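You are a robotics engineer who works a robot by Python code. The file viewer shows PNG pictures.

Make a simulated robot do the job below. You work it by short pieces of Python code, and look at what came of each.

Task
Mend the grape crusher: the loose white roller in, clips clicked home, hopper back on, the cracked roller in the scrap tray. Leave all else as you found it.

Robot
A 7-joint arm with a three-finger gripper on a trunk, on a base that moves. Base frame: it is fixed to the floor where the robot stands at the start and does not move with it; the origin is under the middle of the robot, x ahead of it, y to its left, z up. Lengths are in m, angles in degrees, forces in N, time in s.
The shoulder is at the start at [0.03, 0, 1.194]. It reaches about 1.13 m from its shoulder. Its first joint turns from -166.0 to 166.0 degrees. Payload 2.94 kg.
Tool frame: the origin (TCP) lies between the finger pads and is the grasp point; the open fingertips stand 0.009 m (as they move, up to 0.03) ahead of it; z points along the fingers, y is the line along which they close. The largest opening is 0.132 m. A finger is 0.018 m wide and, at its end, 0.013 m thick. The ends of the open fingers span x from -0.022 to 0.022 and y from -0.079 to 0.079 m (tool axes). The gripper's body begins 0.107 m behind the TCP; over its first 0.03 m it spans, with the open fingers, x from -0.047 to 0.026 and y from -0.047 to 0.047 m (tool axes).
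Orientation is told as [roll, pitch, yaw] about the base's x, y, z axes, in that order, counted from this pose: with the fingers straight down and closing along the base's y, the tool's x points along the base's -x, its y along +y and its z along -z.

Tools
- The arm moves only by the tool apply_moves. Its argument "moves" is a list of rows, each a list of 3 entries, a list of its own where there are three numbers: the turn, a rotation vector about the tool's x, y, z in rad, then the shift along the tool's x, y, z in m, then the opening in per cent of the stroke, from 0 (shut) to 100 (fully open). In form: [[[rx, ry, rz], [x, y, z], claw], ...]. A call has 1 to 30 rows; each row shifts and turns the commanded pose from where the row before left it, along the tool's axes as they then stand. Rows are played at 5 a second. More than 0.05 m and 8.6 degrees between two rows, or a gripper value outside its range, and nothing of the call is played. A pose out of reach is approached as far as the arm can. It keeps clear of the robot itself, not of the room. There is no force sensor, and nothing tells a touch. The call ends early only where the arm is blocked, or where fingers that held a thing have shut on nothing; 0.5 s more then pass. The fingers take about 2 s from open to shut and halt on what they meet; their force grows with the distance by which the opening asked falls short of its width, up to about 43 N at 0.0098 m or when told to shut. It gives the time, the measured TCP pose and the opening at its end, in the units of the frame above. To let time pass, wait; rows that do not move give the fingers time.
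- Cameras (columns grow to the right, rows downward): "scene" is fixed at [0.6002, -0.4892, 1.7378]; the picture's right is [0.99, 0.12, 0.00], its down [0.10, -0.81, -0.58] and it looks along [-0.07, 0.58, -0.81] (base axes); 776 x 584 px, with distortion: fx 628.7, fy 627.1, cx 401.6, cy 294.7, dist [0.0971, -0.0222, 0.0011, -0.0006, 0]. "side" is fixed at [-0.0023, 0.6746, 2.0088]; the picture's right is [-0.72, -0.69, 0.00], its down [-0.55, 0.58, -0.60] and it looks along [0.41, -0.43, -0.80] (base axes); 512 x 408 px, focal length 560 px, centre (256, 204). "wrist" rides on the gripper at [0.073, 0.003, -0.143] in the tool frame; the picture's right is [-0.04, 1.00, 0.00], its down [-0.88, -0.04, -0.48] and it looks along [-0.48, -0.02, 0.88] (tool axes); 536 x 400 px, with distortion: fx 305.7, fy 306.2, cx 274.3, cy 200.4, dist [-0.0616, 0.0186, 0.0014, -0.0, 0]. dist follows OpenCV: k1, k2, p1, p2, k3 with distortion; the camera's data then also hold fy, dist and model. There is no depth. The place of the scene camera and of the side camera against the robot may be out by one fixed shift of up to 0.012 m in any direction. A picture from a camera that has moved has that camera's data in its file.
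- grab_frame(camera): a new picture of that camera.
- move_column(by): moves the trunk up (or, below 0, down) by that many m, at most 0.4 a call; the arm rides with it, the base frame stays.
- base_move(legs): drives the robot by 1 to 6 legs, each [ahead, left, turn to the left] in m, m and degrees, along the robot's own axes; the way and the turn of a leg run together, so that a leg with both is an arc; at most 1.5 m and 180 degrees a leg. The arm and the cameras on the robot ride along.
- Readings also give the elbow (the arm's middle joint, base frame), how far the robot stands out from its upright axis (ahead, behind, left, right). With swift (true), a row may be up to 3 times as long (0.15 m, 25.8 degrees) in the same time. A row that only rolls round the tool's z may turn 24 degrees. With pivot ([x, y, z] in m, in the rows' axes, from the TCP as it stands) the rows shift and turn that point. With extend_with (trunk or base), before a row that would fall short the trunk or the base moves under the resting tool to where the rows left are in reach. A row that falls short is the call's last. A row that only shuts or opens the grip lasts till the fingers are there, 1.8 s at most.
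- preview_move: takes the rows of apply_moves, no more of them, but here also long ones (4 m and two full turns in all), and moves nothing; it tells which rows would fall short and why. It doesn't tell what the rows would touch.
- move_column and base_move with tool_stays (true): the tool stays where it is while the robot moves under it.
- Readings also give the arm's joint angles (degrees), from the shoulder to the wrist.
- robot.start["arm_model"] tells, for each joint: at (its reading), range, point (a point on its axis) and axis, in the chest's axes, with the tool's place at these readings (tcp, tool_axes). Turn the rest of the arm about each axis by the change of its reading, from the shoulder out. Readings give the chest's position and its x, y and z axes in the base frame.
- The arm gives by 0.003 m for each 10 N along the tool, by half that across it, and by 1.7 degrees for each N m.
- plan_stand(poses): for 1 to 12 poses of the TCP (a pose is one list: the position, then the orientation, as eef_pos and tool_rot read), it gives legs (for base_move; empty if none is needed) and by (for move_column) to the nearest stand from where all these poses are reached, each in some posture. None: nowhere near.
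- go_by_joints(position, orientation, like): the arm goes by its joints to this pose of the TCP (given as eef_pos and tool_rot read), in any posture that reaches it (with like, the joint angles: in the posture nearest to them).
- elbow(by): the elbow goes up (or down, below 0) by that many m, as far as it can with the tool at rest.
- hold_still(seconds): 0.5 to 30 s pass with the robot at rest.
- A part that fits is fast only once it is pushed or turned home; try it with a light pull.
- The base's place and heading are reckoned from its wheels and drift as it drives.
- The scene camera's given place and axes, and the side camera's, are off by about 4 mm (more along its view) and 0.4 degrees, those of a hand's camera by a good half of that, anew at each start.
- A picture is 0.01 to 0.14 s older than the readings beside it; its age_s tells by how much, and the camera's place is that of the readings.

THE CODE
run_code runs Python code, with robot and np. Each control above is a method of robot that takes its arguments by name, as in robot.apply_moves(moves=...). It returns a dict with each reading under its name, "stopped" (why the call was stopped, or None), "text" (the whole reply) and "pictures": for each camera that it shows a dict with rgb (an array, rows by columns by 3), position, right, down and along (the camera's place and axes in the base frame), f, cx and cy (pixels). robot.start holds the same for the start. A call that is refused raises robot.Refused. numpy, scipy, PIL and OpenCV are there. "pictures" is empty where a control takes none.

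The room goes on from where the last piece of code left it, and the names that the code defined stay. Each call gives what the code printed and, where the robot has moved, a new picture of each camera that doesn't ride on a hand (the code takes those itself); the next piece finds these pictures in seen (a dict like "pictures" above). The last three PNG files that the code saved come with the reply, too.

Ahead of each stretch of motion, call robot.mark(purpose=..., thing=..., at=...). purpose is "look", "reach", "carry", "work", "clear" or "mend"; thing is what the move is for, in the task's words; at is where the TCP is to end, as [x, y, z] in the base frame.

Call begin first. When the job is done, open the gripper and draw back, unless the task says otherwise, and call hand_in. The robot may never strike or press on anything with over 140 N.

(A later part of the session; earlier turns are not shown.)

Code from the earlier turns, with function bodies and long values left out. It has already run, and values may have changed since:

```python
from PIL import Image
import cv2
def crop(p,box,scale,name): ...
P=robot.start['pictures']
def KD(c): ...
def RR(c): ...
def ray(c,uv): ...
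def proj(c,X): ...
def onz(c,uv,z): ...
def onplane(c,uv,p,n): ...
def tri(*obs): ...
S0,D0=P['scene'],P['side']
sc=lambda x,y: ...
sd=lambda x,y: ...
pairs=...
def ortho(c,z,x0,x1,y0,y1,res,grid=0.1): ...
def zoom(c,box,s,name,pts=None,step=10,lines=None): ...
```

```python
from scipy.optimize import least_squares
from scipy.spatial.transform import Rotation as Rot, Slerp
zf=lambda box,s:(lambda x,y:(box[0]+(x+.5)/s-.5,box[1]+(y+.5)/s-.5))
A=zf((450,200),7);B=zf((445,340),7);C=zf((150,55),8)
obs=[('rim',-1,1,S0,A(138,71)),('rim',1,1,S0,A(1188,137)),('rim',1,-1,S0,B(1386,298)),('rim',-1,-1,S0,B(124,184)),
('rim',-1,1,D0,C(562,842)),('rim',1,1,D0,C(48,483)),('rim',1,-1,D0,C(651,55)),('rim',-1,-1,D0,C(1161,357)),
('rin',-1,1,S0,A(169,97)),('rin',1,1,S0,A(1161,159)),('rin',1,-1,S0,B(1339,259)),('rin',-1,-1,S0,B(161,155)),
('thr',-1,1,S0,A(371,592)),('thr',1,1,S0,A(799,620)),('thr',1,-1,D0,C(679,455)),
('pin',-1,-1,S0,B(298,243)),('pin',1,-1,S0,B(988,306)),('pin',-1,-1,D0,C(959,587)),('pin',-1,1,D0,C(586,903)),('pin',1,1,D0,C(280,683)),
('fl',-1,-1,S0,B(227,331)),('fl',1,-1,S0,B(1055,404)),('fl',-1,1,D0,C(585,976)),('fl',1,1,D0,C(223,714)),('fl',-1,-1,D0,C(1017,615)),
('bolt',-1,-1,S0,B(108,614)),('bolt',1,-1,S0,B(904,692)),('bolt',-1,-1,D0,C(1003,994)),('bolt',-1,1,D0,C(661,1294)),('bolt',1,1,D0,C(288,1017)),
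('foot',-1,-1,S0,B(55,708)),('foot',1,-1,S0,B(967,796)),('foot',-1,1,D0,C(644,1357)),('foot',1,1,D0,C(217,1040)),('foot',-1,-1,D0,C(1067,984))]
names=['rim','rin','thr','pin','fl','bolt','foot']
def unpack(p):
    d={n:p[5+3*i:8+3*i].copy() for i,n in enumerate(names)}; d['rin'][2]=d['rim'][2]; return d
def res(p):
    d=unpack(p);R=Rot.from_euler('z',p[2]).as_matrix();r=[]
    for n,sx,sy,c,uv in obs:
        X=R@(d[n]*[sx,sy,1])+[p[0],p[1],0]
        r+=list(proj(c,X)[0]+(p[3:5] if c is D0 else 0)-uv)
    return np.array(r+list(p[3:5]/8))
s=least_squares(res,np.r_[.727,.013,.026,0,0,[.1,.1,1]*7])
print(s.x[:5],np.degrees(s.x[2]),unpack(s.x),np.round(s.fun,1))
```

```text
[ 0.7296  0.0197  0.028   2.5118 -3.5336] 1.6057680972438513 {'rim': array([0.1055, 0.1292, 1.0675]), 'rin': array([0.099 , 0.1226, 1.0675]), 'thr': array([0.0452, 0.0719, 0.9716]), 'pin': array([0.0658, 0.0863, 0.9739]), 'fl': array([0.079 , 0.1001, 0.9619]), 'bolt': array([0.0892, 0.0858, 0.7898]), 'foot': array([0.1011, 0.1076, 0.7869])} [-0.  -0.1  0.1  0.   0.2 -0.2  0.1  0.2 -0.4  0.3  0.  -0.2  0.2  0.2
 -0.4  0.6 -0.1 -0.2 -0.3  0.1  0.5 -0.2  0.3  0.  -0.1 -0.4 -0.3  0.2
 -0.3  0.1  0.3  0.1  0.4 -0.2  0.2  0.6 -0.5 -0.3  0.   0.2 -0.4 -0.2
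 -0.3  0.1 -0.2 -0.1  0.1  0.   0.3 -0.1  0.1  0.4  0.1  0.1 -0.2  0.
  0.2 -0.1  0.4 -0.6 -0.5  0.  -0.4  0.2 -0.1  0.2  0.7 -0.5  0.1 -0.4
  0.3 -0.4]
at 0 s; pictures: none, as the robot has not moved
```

```python
R0=np.diag([-1.,1,-1])
def Rtool(rpy): return Rot.from_euler('xyz',rpy,degrees=True).as_matrix()@R0
def rpy(R): return Rot.from_matrix(R@R0).as_euler('xyz',degrees=True)
Rz=lambda a:Rot.from_euler('z',a,degrees=True).as_matrix()
Ry=lambda a:Rot.from_euler('y',a,degrees=True).as_matrix()
Rx=lambda a:Rot.from_euler('x',a,degrees=True).as_matrix()
YAW=1.6
def Rside(tilt,yaw=None): return Rz(YAW if yaw is None else yaw)@Ry(-tilt)@Rz(-90)@R0
class St: pass
st=St(); st.p=np.array(robot.start['eef_pos'],float); st.R=Rtool(robot.start['tool_rot']); st.g=100.; st.last=robot.start
def plan(wps,v=0.045,w=8.0,blend=0.03,ease=(True,True),p0=None,Rs0=None,g0=None):
    # wps: list of (p,R,g[,v]); corners rounded, speed eased
    ps=[st.p if p0 is None else p0];Rs=[st.R if Rs0 is None else Rs0];gs=[st.g if g0 is None else g0];vs=[]
    for wp in wps:
        ps.append(np.array(wp[0],float));Rs.append(Rs[-1] if wp[1] is None else wp[1]);gs.append(gs[-1] if wp[2] is None else wp[2]);vs.append(wp[3] if len(wp)>3 else v)
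    n=len(wps);N=200;u=np.linspace(0,n,n*N+1);ps=np.array(ps)
    Pp=np.stack([np.interp(u,range(n+1),ps[:,k]) for k in range(3)],1)
    L=np.linalg.norm(np.diff(ps,axis=0),axis=1)
    for i in range(1,n):
        b=min(blend,.45*L[i-1],.45*L[i])
        if b<1e-3: continue
        a=int(round(b/L[i-1]*N));c=int(round(b/L[i]*N))
        if a<1 or c<1: continue
        t=np.r_[np.linspace(0,.5,a+1),np.linspace(.5,1,c+1)[1:]][:,None]
        Pp[i*N-a:i*N+c+1]=(1-t)**2*Pp[i*N-a]+2*t*(1-t)*ps[i]+t*t*Pp[i*N+c]
    sl=Slerp(range(n+1),Rot.from_matrix(Rs));Ru=sl(u)
    dp=np.linalg.norm(np.diff(Pp,axis=0),axis=1);da=np.degrees((Ru[:-1].inv()*Ru[1:]).magnitude())
    ds=np.maximum(np.maximum(dp,da/w*.045),1e-7)
    vm=ds/np.maximum(np.maximum(dp/np.repeat(vs,N),da/w),1e-7/.045)
    vv=np.r_[vm[0],np.minimum(vm[:-1],vm[1:]),vm[-1]];acc=.018
    if ease[0]:vv[0]=0
    if ease[1]:vv[-1]=0
    for i in range(len(ds)): vv[i+1]=min(vv[i+1],np.sqrt(vv[i]**2+2*acc*ds[i]))
    for i in range(len(ds))[::-1]: vv[i]=min(vv[i],np.sqrt(vv[i+1]**2+2*acc*ds[i]))
    T=np.r_[0,np.cumsum(2*ds/(vv[:-1]+vv[1:]))];m=max(1,int(np.ceil(T[-1])))
    uu=np.clip(np.interp(np.linspace(0,T[-1],m+1),T,u),0,n)
    return [(np.array([np.interp(x,u,Pp[:,k]) for k in range(3)]),sl(x).as_matrix(),float(np.interp(x,range(n+1),gs))) for x in uu]
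def torows(path):
    return [[Rot.from_matrix(a[1].T@b[1]).as_rotvec().tolist(),(a[1].T@(b[0]-a[0])).tolist(),b[2]] for a,b in zip(path[:-1],path[1:])]
def report(r):
    st.last=r; st.mp=np.array(r['eef_pos'],float); st.mR=Rtool(r['tool_rot'])
    print('t',r['time'],'pos',r['eef_pos'],'err mm',np.round((st.mp-st.p)*1e3,1),'rot err',np.round(np.degrees(Rot.from_matrix(st.mR@st.R.T).as_rotvec()),2),'open',r['opening'],'stop',r['stopped'],'J',r['joint angles'])
def play(path):
    rows=torows(path)
    for i in range(0,len(rows),30):
        r=robot.apply_moves(moves=rows[i:i+30]); st.p,st.R,st.g=path[min(i+30,len(rows))]
        report(r)
        if r['stopped']: print(r['text']); st.p,st.R=st.mp,st.mR; raise RuntimeError('stopped')
    return r
def go(wps,**k): return play(plan(wps,**k))
def grip(g):
    r=robot.apply_moves(moves=[[[0,0,0],[0,0,0],g]]); st.g=g; report(r); return r
def prev(wps,**k):
    rows=torows(plan(wps,**k)); print(len(rows),'rows'); print(robot.preview_move(moves=rows[:30])['text'])
def wrist(): return robot.grab_frame(camera='wrist')['pictures']['wrist']
RH=Rside(29.3); print(RH,rpy(RH))
rimN=np.array([.627,.013,1.072])
pre=rimN-RH[:,2]*.075
prev([(pre,RH,45)])
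zoom(D0,(400,0,512,140),8,'a.png')
```

```text
[[-0.0279  0.8717  0.4892]
 [ 0.9996  0.0243  0.0137]
 [-0.      0.4894 -0.8721]] [ 29.3   0.  -88.4]
15 rows
every row is in reach
at 0 s; pictures: scene, side, a.png
```

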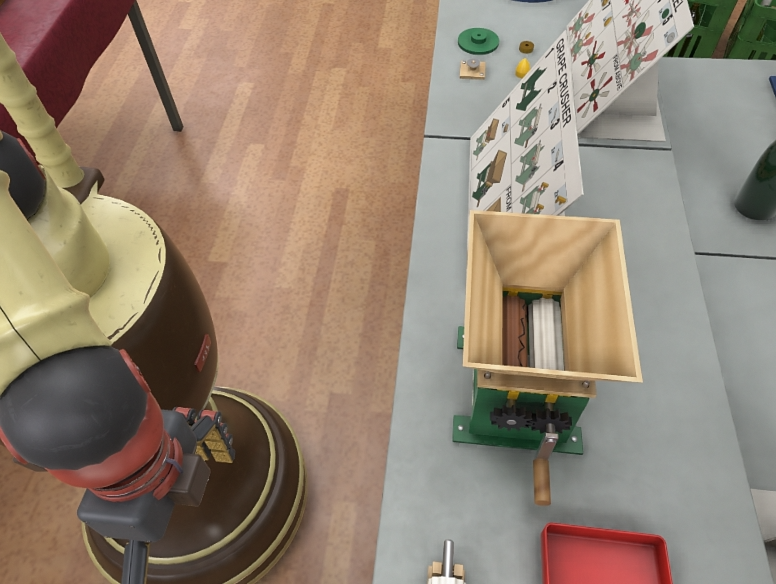

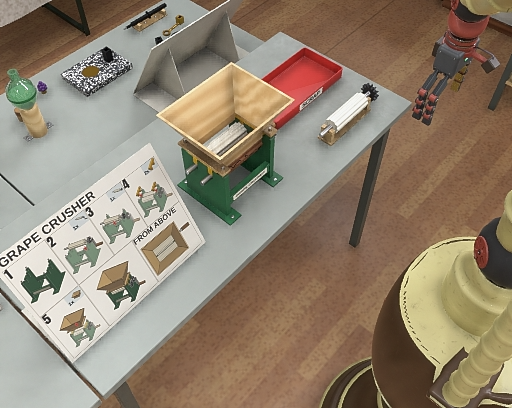

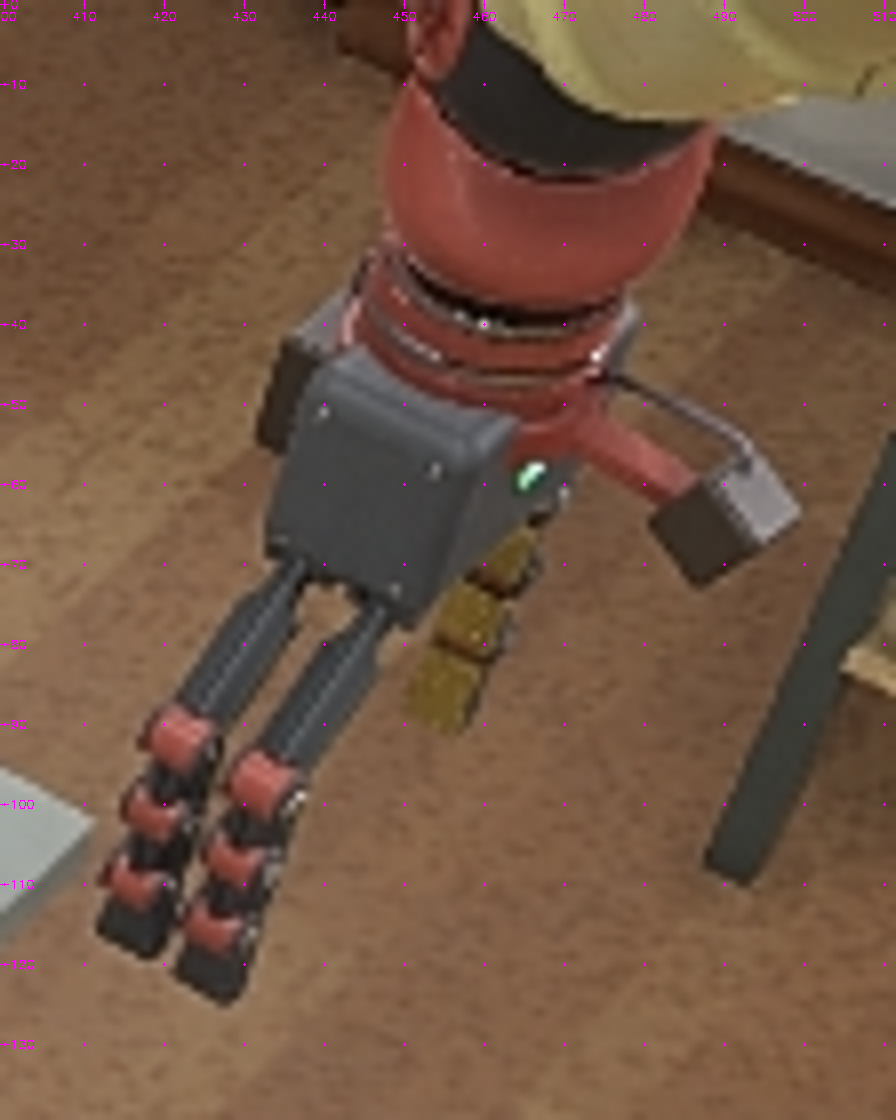

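```python
W0=P['wrist']
robot.mark(purpose='reach',thing='hopper',at=(rimN+RH[:,2]*.022).tolist())
go([(pre,RH,45)])
W1=wrist(); zoom(W1,(0,0,536,400),2.6,'a.png',step=20)
print({a:b for a,b in W1.items() if a!='rgb'}); print(st.last['text'])
```

```text
t 4.3 pos [0.5889, 0.0136, 1.1376] err mm [-1.4  1.6  0.2] rot err [-0.19 -0.21  0.  ] open 0.0607 stop None J [-1.3, -4.8, 22.0, 114.6, 0.3, 18.5, 89.4]
{'position': array([0.5182, 0.0853, 1.263 ]), 'right': array([ 0.8704, -0.0172,  0.4921]), 'down': array([-0.2426, -0.8847,  0.3982]), 'along': array([ 0.4285, -0.4658, -0.7742]), 'f': 305.7, 'cx': 274.3, 'cy': 200.4, 'fy': 306.2, 'dist': array([-0.0616,  0.0186,  0.0014, -0.    ,  0.    ]), 'model': 'radial', 'age_s': 0.035}
time: 4.3
eef_pos: [0.5889, 0.0136, 1.1376]
tool_rot: [29.5, -0.2, -88.4]
opening: 0.0607
joint angles: [-1.3, -4.8, 22.0, 114.6, 0.3, 18.5, 89.4]
elbow: [0.1172, 0.0033, 1.6184]
joints allow a turn about the tool's z of: [80.0, -260.0]
trunk travel left (down, up): [-0.257, 0.283]
robot x, y, heading: [0.0015, -0.0007, 0.3]
stands out: [0.641, 0.27, 0.274, 0.27]
chest position: [0.0037, 0.0007, 1.1928]
chest axes: [[1.0, 0.0, -0.0032], [0.0, 1.0, -0.001], [0.0032, 0.001, 1.0]]
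at 4 s; pictures: scene, side, a.png
```

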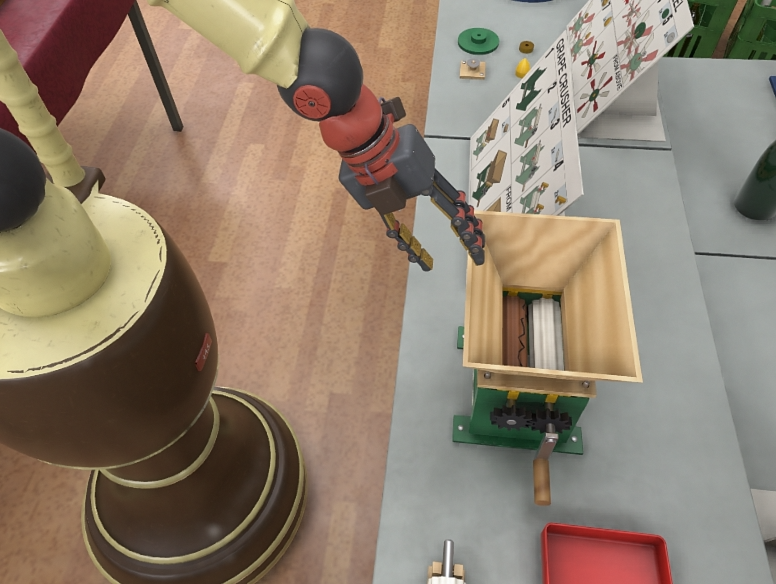

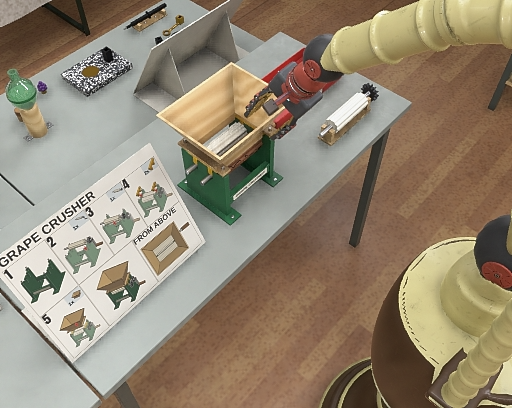

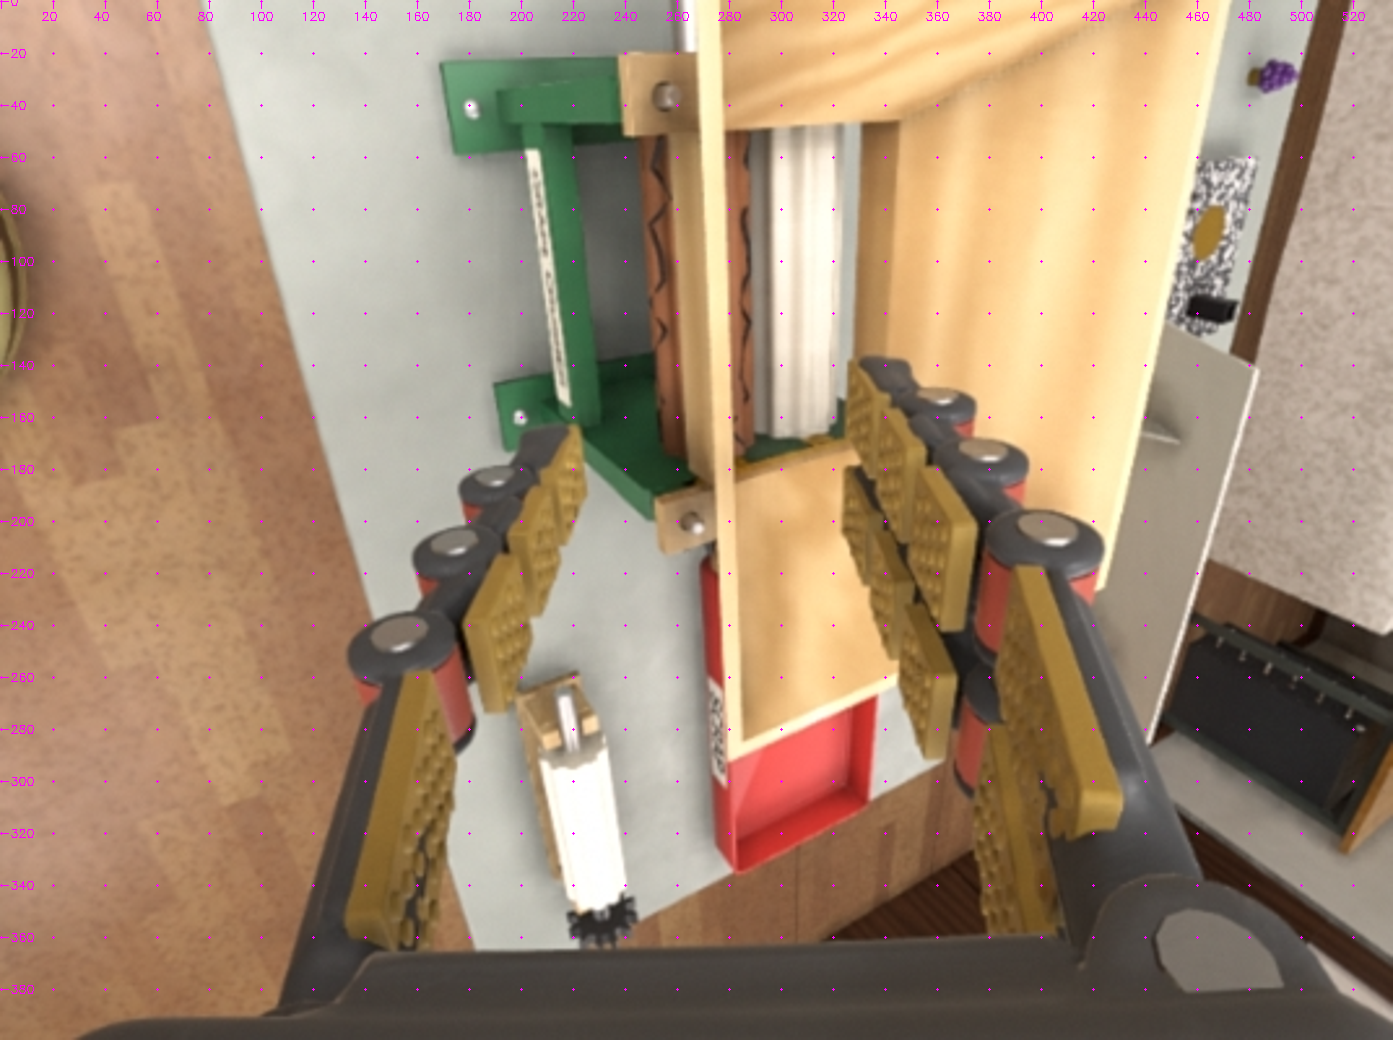

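```python
S1,D1=seen['scene'],seen['side']
zoom(W1,(160,0,360,110),7,'a.png')
zoom(W1,(180,130,350,310),7,'b.png')
zoom(W0,(160,230,460,380),5,'c.png')
```

```text
at 4 s; pictures: a.png, b.png, c.png
```

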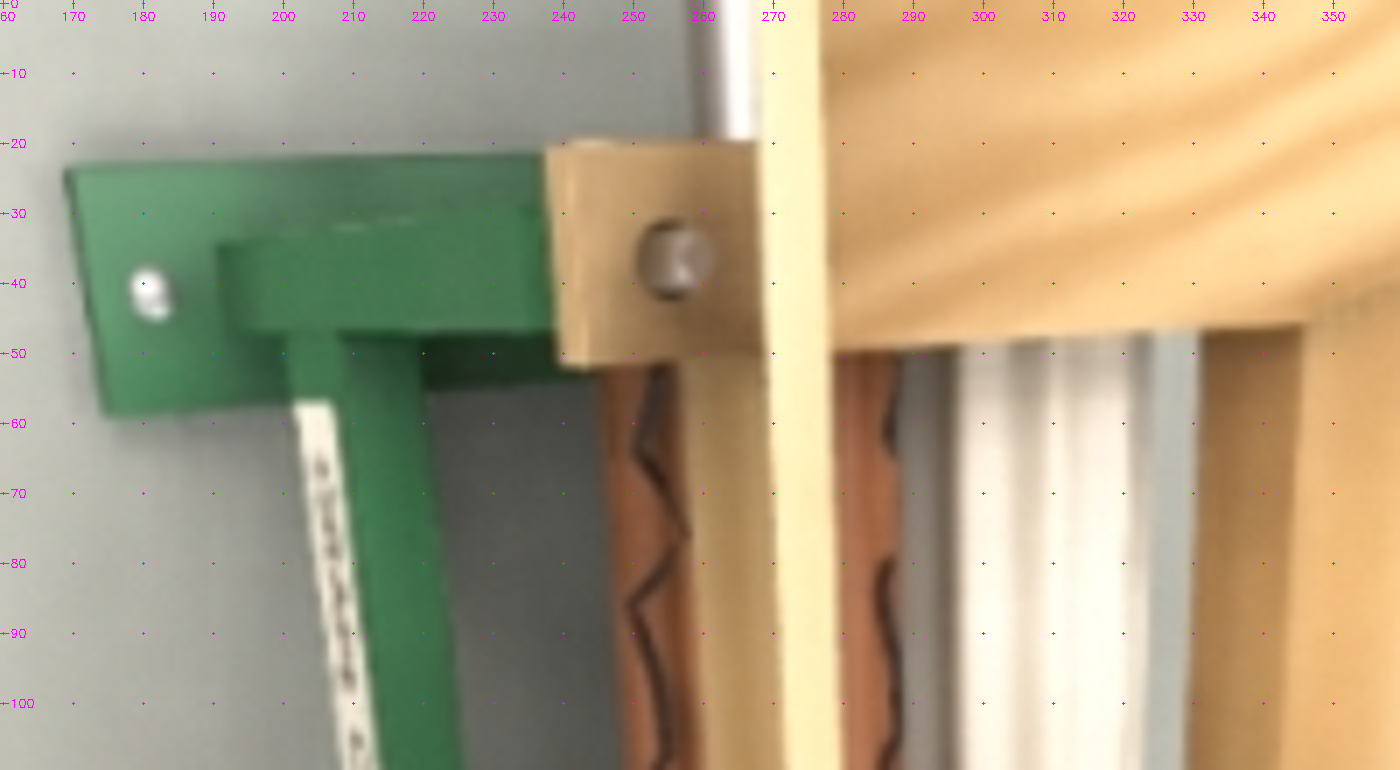

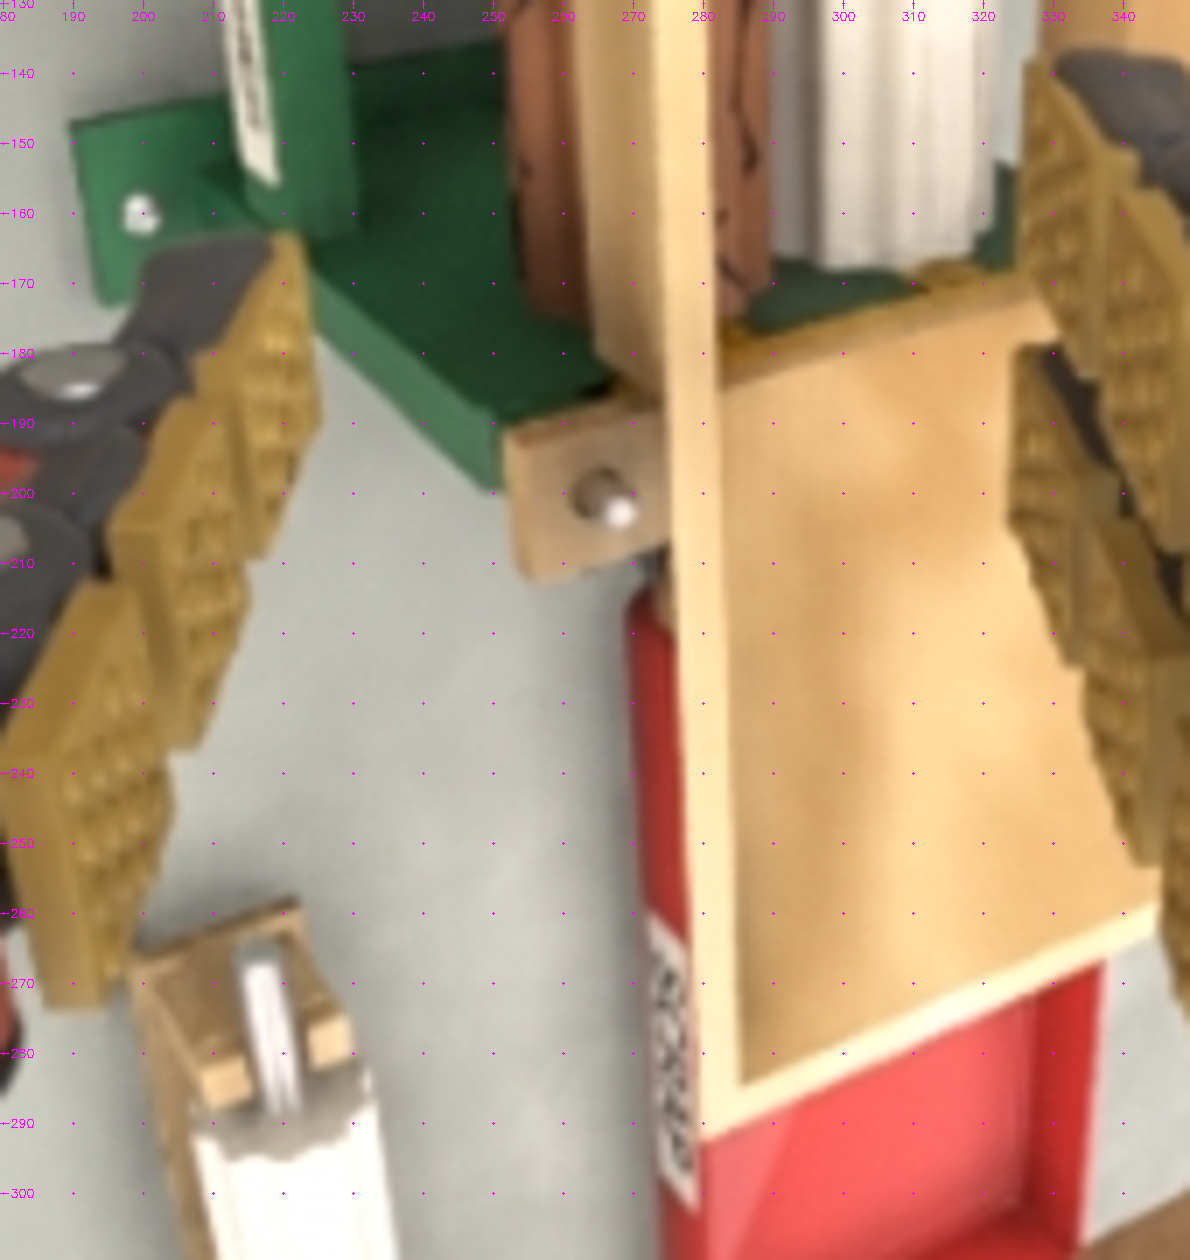

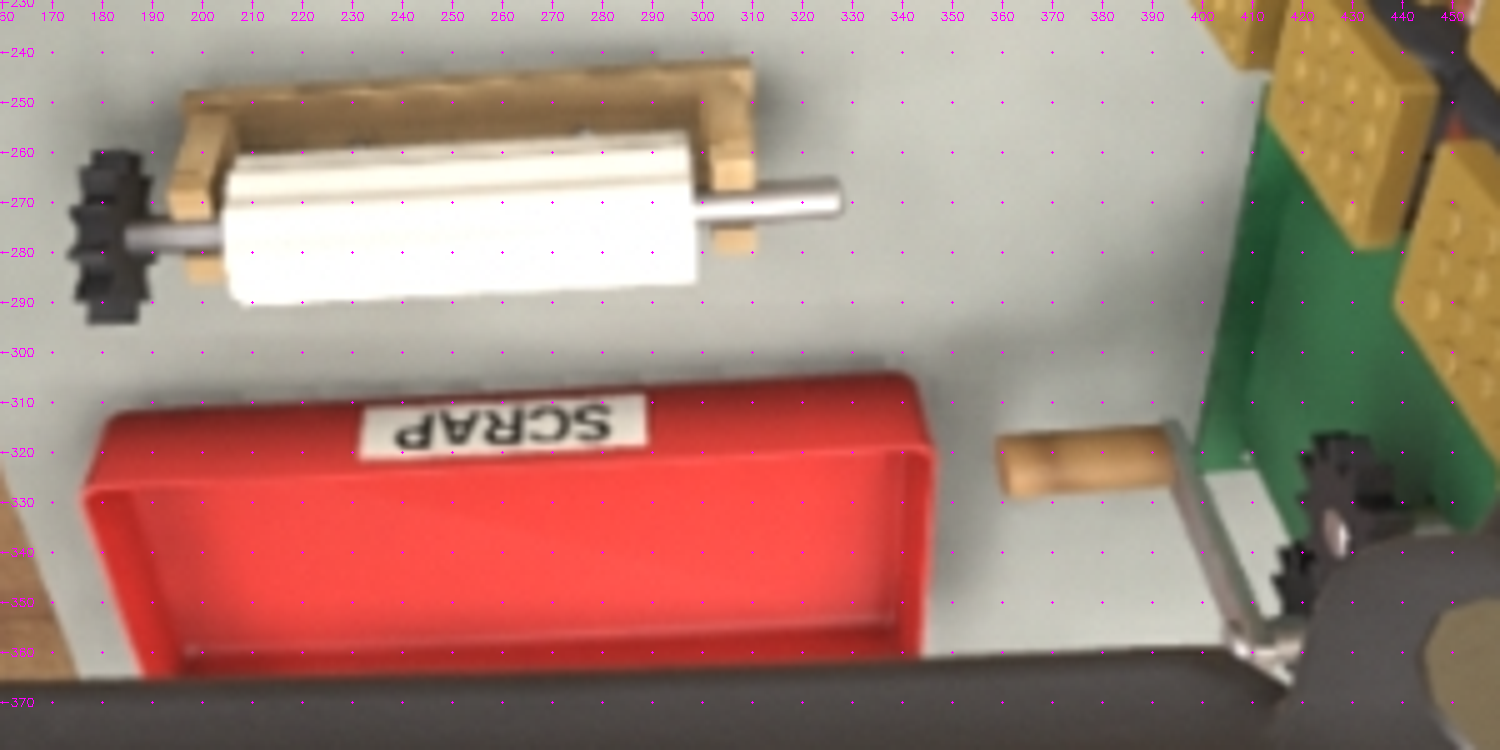

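```python
Aw=zf((160,0),7);Bw=zf((180,130),7);Cw=zf((160,230),5)
obs+=[('bolt',-1,1,W1,Aw(153,294)),('bolt',-1,-1,W1,Bw(141,213)),('foot',-1,1,W1,Aw(72,167)),('pin',-1,1,W1,Aw(683,259)),('pin',-1,-1,W1,Bw(616,506)),
('fl',-1,1,W1,Aw(545,148)),('rim',-1,-1,W1,Bw(701,1142)),('rin',-1,-1,W1,Bw(742,1087)),('thr',1,1,W1,Aw(1306,322))]
free=[('gearN',S0,B(466,576)),('gearN',W0,Cw(1336,532)),
('shaftend',S0,sc(135,1230)),('shaftend',D0,sd(905,527)),('shaftend',W0,Cw(843,196)),('shaftend',W1,Bw(259,952)),
('crA',W0,Cw(735,172)),('crA',W1,Bw(225,1085)),('crA',S0,sc(95,1322)),('crB',W1,Bw(329,1040)),('crB',S0,sc(171,1329)),
('lab1',W0,Cw(650,444)),('lab1',W1,Bw(686,952)),('lab1',D0,sd(798,374)),('lab2',W0,Cw(360,461)),('lab2',W1,Bw(699,1215)),('lab2',D0,sd(915,286)),
('hend',S0,sc(466,1093)),('hend',W0,Cw(1001,467))]
def kind(c): return {628.7:'scene',560.5:'side',305.7:'wrist'}[c['f']]
def corr(c,q):
    k=kind(c);R=RR(c);c2=dict(c)
    if k=='wrist': dp=R.T@q[15:18];dr=q[18:21]
    elif k=='scene': dp=q[0:3]+R.T@q[3:6];dr=q[6:9]
    else: dp=q[0:3]+R.T@q[9:12];dr=q[12:15]
    R2=Rot.from_rotvec(dr).as_matrix()@R
    c2['position']=np.array(c['position'])+dp;c2['right'],c2['down'],c2['along']=R2;return c2
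sig=np.r_[[.006]*3,[.003,.003,.005],[.005]*3,[.003,.003,.005],[.005]*3,[.002,.002,.003],[.003]*3]
toolobs=[]  # (name, cam, uv, tcp, R)
def bundle(verbose=True):
    global Q,M,CC,YAW,FP
    names=sorted({o[0] for o in obs});fn=sorted({o[0] for o in free});tn=sorted({o[0] for o in toolobs})
    f0=[tri(*[(c,uv) for m,c,uv in free if m==n])[0] for n in fn]
    def un(p):
        d={n:p[24+3*i:27+3*i].copy() for i,n in enumerate(names+fn+tn)}; return d
    def res(p):
        q=p[:21];d=un(p);R=Rz(np.degrees(p[23]));r=[];cache={}
        def cc(c):
            if id(c) not in cache: cache[id(c)]=corr(c,q)
            return cache[id(c)]
        for n,sx,sy,c,uv in obs: r+=list((proj(cc(c),R@(d[n]*[sx,sy,1])+[p[21],p[22],0])[0]-uv)/.45)
        for n,c,uv in free: r+=list((proj(cc(c),d[n])[0]-uv)/.6)
        for n,sg,c,uv,tp,tR in toolobs: r+=list((proj(cc(c),tp+tR@(sg(d[n])))[0]-uv)/.7)
        return np.r_[r,q/sig,(d['rin'][2]-d['rim'][2])*1e4]
    s=least_squares(res,np.r_[np.zeros(21),.727,.013,.026,[.08,.09,.95]*len(names),np.ravel(f0),[0.01,0.03,0.02]*len(tn)],loss='soft_l1',f_scale=2,x_scale=.01)
    Q=s.x[:21];M=un(s.x);CC=np.r_[s.x[21:23],0];YAW=np.degrees(s.x[23])
    if verbose:
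        print('Q',Q.reshape(-1,3));print('C',CC,YAW)
        for k,v in M.items():print(k,v)
        allo=[(o[0],kind(o[3])) for o in obs]+[(o[0],kind(o[1])) for o in free]+[(o[0],kind(o[2])) for o in toolobs]
        print([(a,np.round(s.fun[2*i:2*i+2],1)) for i,a in enumerate(allo) if np.abs(s.fun[2*i:2*i+2]).max()>2])
        cov=np.linalg.pinv(s.jac.T@s.jac);print('sd',np.sqrt(np.diag(cov))[21:27])
bundle()
zoom(S1,(370,190,500,290),10,'a.png',pts=[st.mp+st.mR@np.array(a) for a in [(0,0,0),(-.009,-.0303,.027),(.009,-.0303,.027),(-.022,.0303,.027),(.022,.0303,.027)]])
zoom(W1,(180,120,380,280),7,'b.png',pts=[st.mp+st.mR@np.array(a) for a in [(0,0,0),(-.009,-.0303,.027),(.009,-.0303,.027),(-.022,.0303,.027),(.022,.0303,.027),(-.004,.0303,.027),(.004,.0303,.027)]])
```

```text
Q [[ 0.0007 -0.0042  0.002 ]
 [-0.0011 -0.0011 -0.0049]
 [ 0.0001  0.0026  0.0005]
 [-0.0003 -0.0003  0.0066]
 [ 0.0006  0.0002 -0.0022]
 [ 0.0002 -0.0024 -0.0008]
 [-0.0023 -0.0026 -0.    ]]
C [0.7264 0.0098 0.    ] 1.6294387521692615
bolt [0.0886 0.0853 0.8035]
fl [0.0784 0.0993 0.9734]
foot [0.1    0.1073 0.8014]
pin [0.0653 0.0855 0.9855]
rim [0.1046 0.1283 1.0784]
rin [0.0982 0.1217 1.0784]
thr [0.0451 0.0733 0.9808]
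crA [ 0.62   -0.2956  0.8459]
crB [ 0.6488 -0.2943  0.8454]
gearN [ 0.704  -0.1155  0.9275]
hend [ 0.7589 -0.195   0.8524]
lab1 [ 0.7652 -0.325   0.8304]
lab2 [ 0.769  -0.4366  0.8294]
shaftend [ 0.6331 -0.2602  0.844 ]
[]
sd [0.0013 0.0014 0.0024 0.0006 0.0005 0.0039]
at 4 s; pictures: a.png, b.png
```

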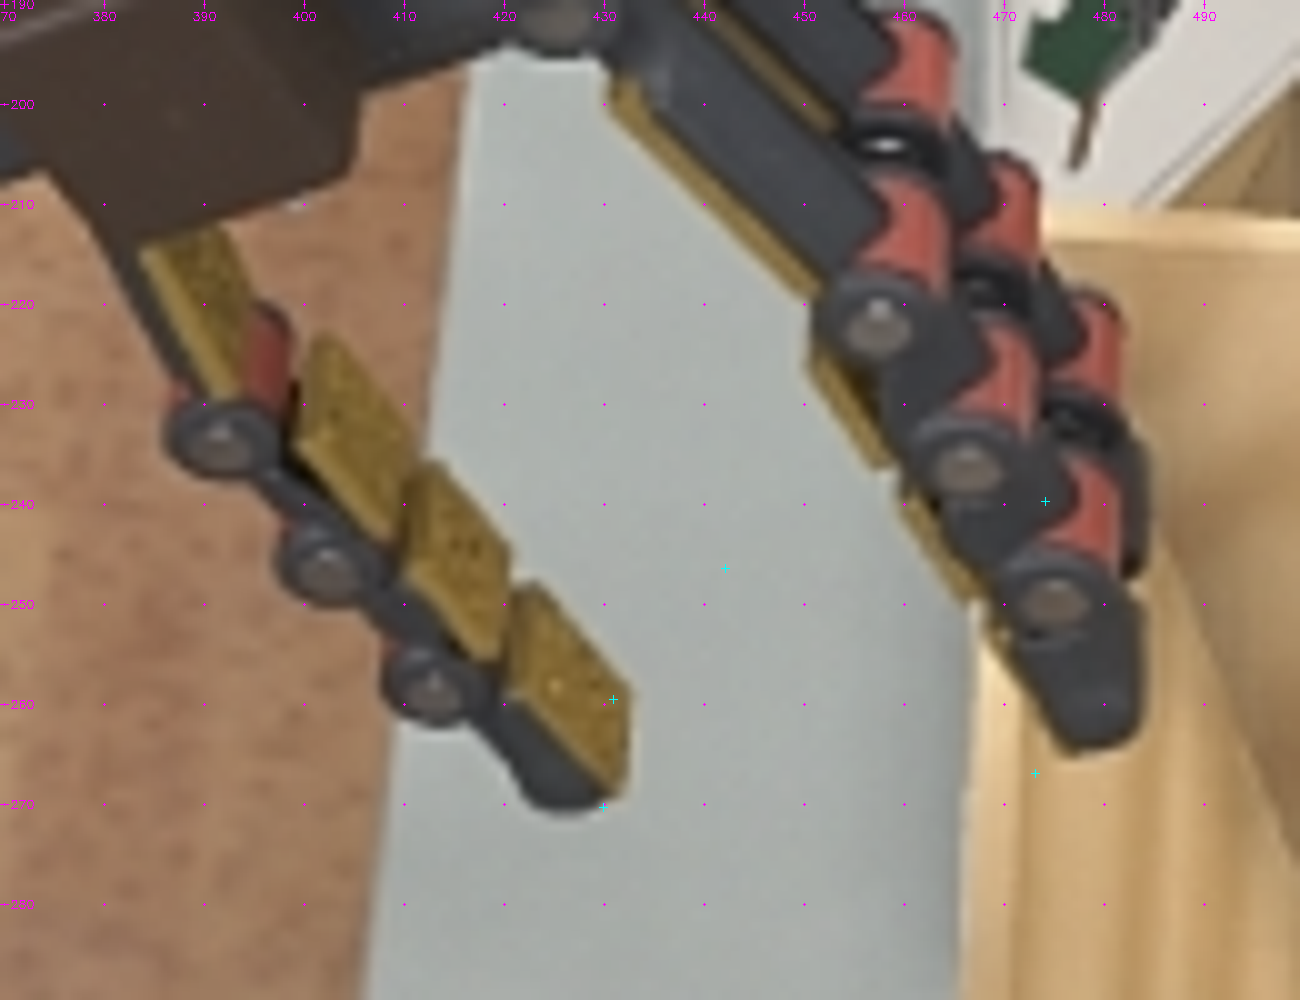

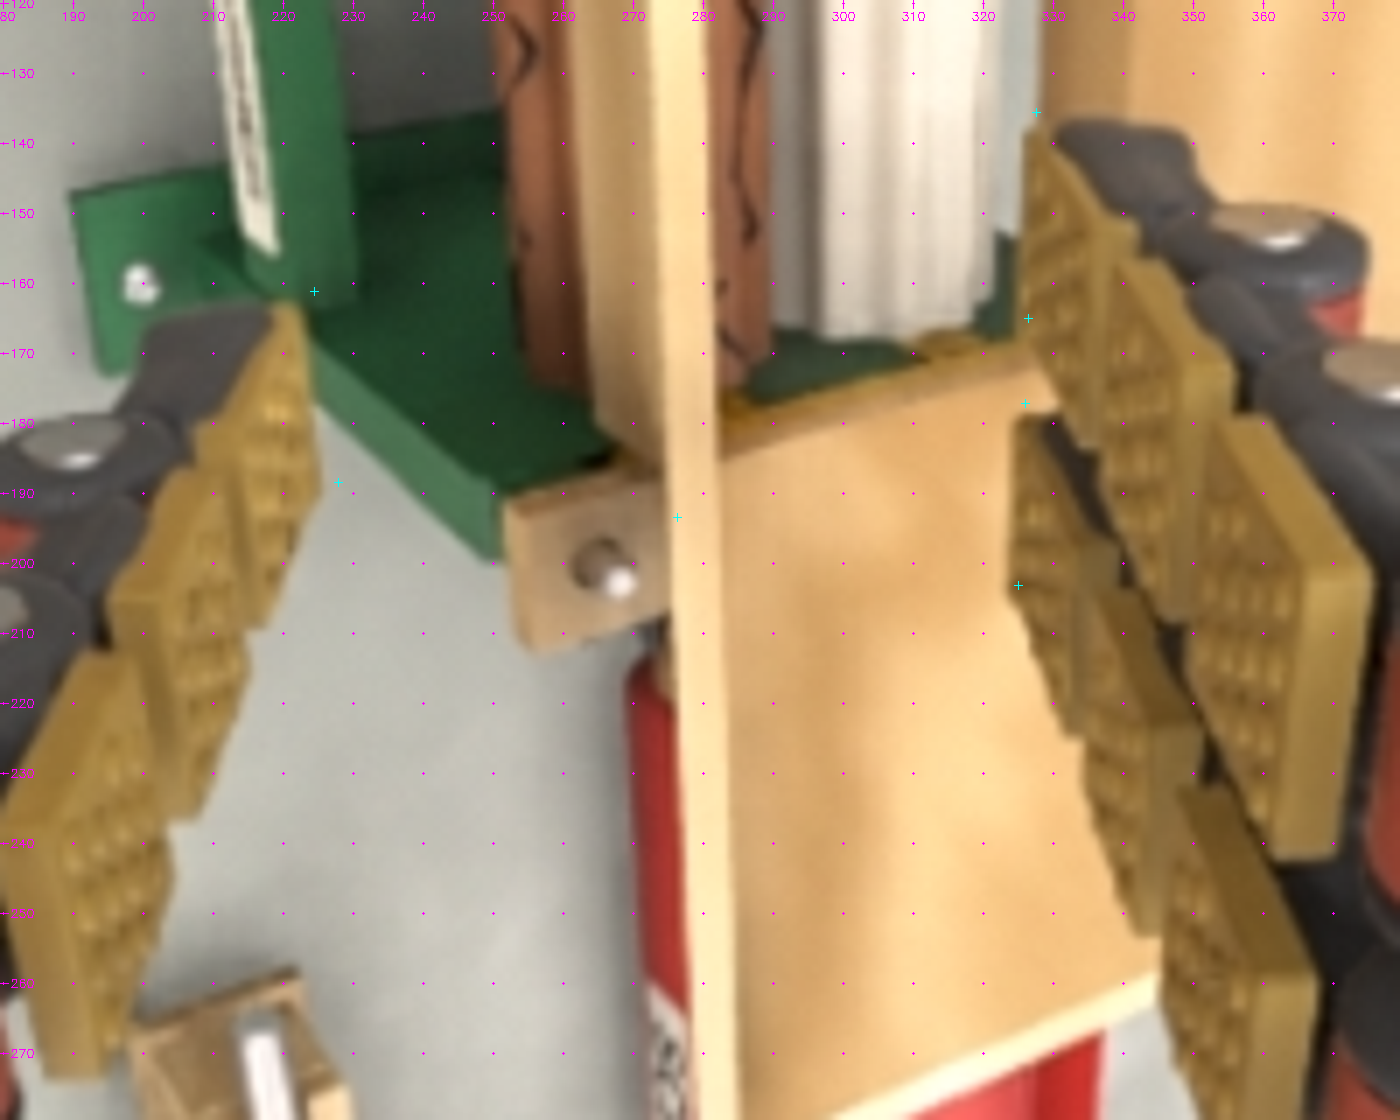

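```python
a_=zf((370,190),10);b_=zf((180,120),7)
def tipf(x,sy): return lambda d:np.array([x+np.sign(x)*(d[0]-.01),sy*d[1],d[2]])
T1=(st.mp.copy(),st.mR.copy())
toolobs+=[('tip45',tipf(.009,-1),W1,b_(302,308),*T1),('tip45',tipf(-.009,-1),W1,b_(322,491),*T1),('tip45',tipf(.022,1),W1,b_(1026,127),*T1),('tip45',tipf(-.022,1),W1,b_(1008,593),*T1),
('tip45',tipf(.009,-1),S1,a_(632,690),*T1),('tip45',tipf(-.009,-1),S1,a_(624,794),*T1),('tip45',tipf(-.022,1),S1,a_(1058,753),*T1)]
bundle()
def cw(u,v,z): return Rz(YAW)@np.array([u,v,z])+CC
def wc(X): return Rz(-YAW)@(np.array(X)-CC)
print('slope',np.degrees(np.arctan2(M['rin'][0]-M['thr'][0],M['rin'][2]-M['thr'][2])))
for v in(-.1,0,.1): print(st.mR.T@(cw(-(M['rim'][0]+M['rin'][0])/2,v,M['rim'][2])-st.mp))
```

```text
Q [[ 0.0013 -0.0055  0.0004]
 [-0.0014 -0.0014 -0.003 ]
 [-0.0007  0.0024  0.0004]
 [-0.0001 -0.001   0.0103]
 [-0.0002 -0.0001 -0.0025]
 [ 0.0005 -0.0011  0.0007]
 [-0.0021 -0.0024 -0.0003]]
C [0.7261 0.0082 0.    ] 1.6163274669532577
bolt [0.0882 0.0849 0.8051]
fl [0.078  0.0988 0.9742]
foot [0.0996 0.1069 0.8031]
pin [0.065  0.0852 0.9862]
rim [0.1042 0.1279 1.0787]
rin [0.0978 0.1213 1.0787]
thr [0.0449 0.0729 0.9816]
crA [ 0.6201 -0.2958  0.8474]
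crB [ 0.6487 -0.2946  0.8469]
gearN [ 0.7037 -0.1167  0.9286]
hend [ 0.7584 -0.1958  0.8539]
lab1 [ 0.7644 -0.3249  0.8322]
lab2 [ 0.7681 -0.4359  0.8314]
shaftend [ 0.6331 -0.2606  0.8456]
tip45 [0.0097 0.0305 0.0279]
[]
sd [0.0012 0.0004 0.0021 0.0005 0.0004 0.003 ]
slope 28.6162697400161
[-0.1091  0.0021  0.0694]
[-0.0091  0.0023  0.069 ]
[0.0909 0.0024 0.0687]
at 4 s; pictures: none, as the robot has not moved
```

```python
def sync(): st.p,st.R=st.mp.copy(),st.mR.copy()
def K(c): return corr(c,Q)
sync()
RH=Rside(28.8)
gH=cw(-.101,0,1.0787)+RH[:,2]*.025
robot.mark(purpose='reach',thing='hopper',at=gH.tolist())
go([(gH,RH,22)],v=.03)
W2=wrist(); zoom(W2,(0,0,536,400),2.6,'a.png',step=20)
```

```text
t 5.9 pos [0.6377, 0.006, 1.0566] err mm [ 0.6  0.4 -0.2] rot err [-0.01  0.3   0.08] open 0.0289 stop None J [-0.1, 5.9, 25.9, 108.1, 3.9, 11.4, 84.8]
at 6 s; pictures: scene, side, a.png
```

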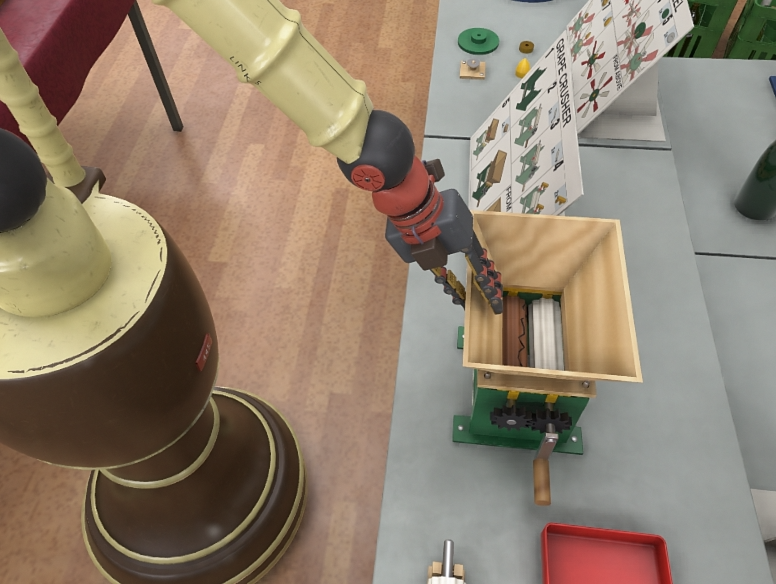

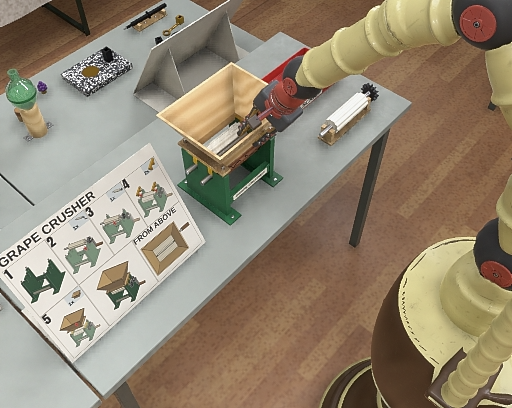

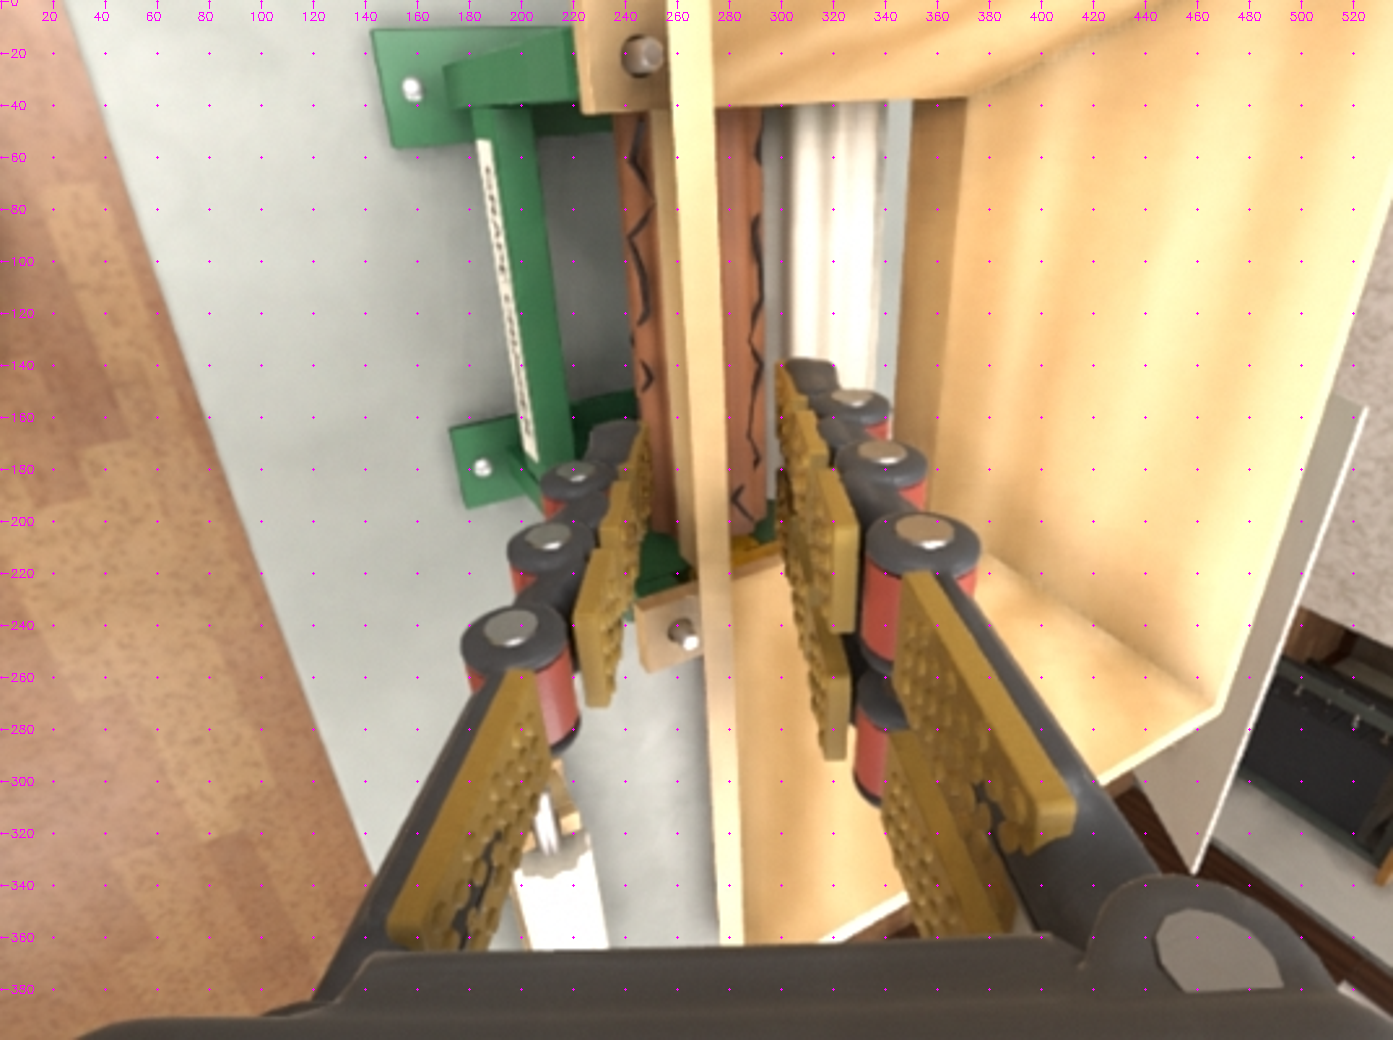

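```python
S2,D2=seen['scene'],seen['side'];T2=(st.mp.copy(),st.mR.copy())
grip(0)
W3=wrist(); zoom(W3,(0,0,536,400),2.6,'a.png',step=20);T3=(st.mp.copy(),st.mR.copy())
print(wc(onplane(K(W2),(350,38),cw(.0449,0,0),Rz(YAW)[:,0])), wc(onplane(K(W2),(371.5,37),cw(.0449,0,0),Rz(YAW)[:,0])))
for uv in [(669,149),(695,252),(752,489)]: print(onz(K(S0),uv,.799))
print('other board',tri((K(W1),(483,142)),(K(D0),sd(60,97)),(K(W2),(525,157))))
print('own board',tri((K(S0),(583,194.3)),(K(D0),(149.7,142.7))))
```

```text
t 7.4 pos [0.6376, 0.0057, 1.0567] err mm [ 0.5  0.1 -0.1] rot err [-0.11  0.4  -0.12] open 0.0055 stop None J [-0.1, 5.9, 25.8, 108.1, 3.6, 11.5, 85.1]
[0.0449 0.0727 0.959 ] [0.0449 0.0731 0.9845]
[1.0391 0.6241 0.799 ]
[1.055  0.3375 0.799 ]
[ 1.0689 -0.1142  0.799 ]
other board (array([ 1.1203, -0.0797,  0.9858]), [0.0018, 0.0008, 0.0019])
own board (array([0.7823, 0.1978, 1.0627]), [0.0007, 0.0007])
at 7 s; pictures: scene, side, a.png
```

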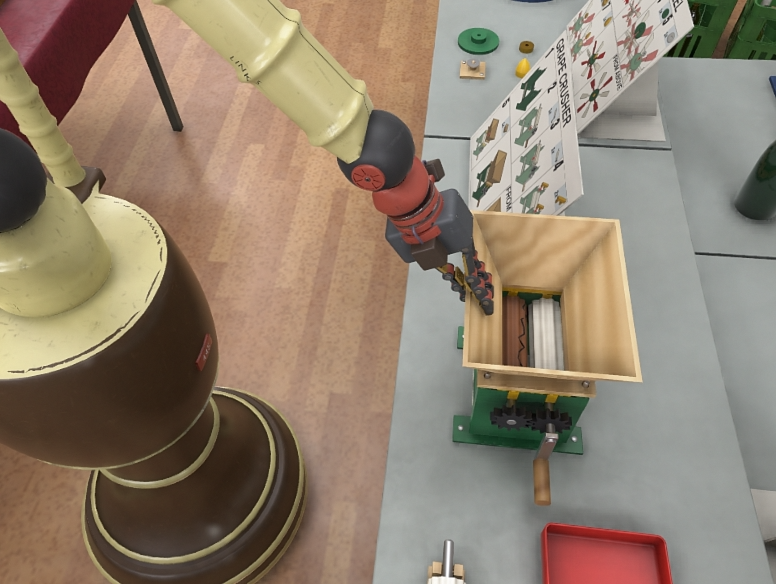

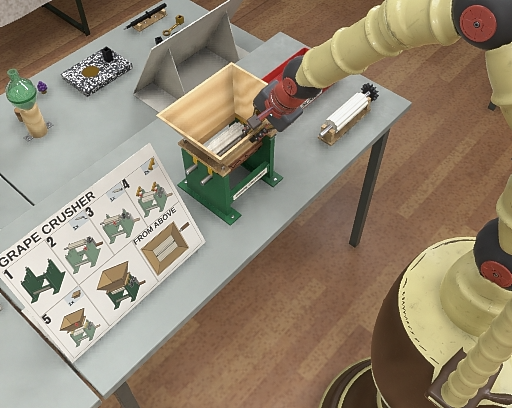

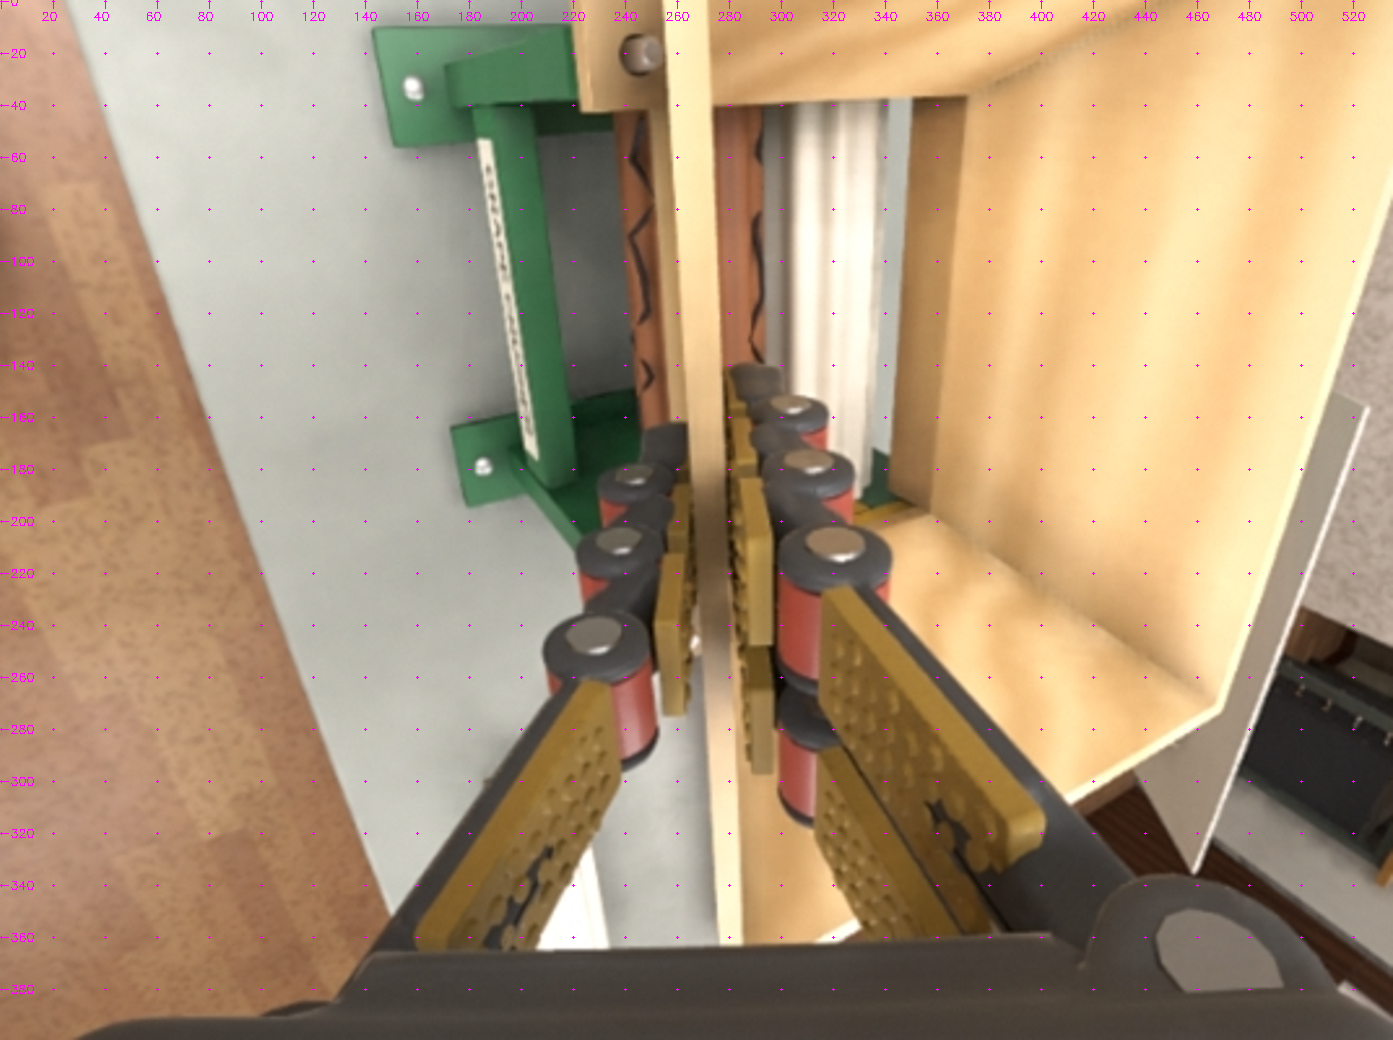

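```python
gHcmd=(st.p.copy(),st.R.copy())
UP=np.array([0,0,1.]);U=Rz(YAW)[:,0];V=Rz(YAW)[:,1]
parkH=gH+U*.252+UP*(.799-.959)
robot.mark(purpose='carry',thing='hopper',at=parkH.tolist())
go([(gH+UP*.022,None,None,.01),(gH+UP*.055,None,None,.025)])
W4=wrist(); zoom(W4,(0,0,536,400),2.6,'a.png',step=20);T4=(st.mp.copy(),st.mR.copy())
```

```text
t 9.2 pos [0.6375, 0.0057, 1.1111] err mm [ 0.4  0.1 -0.7] rot err [-0.02  0.6  -0.02] open 0.0055 stop None J [-0.1, 2.5, 22.6, 107.6, 2.4, 18.7, 86.3]
at 9 s; pictures: scene, side, a.png
```

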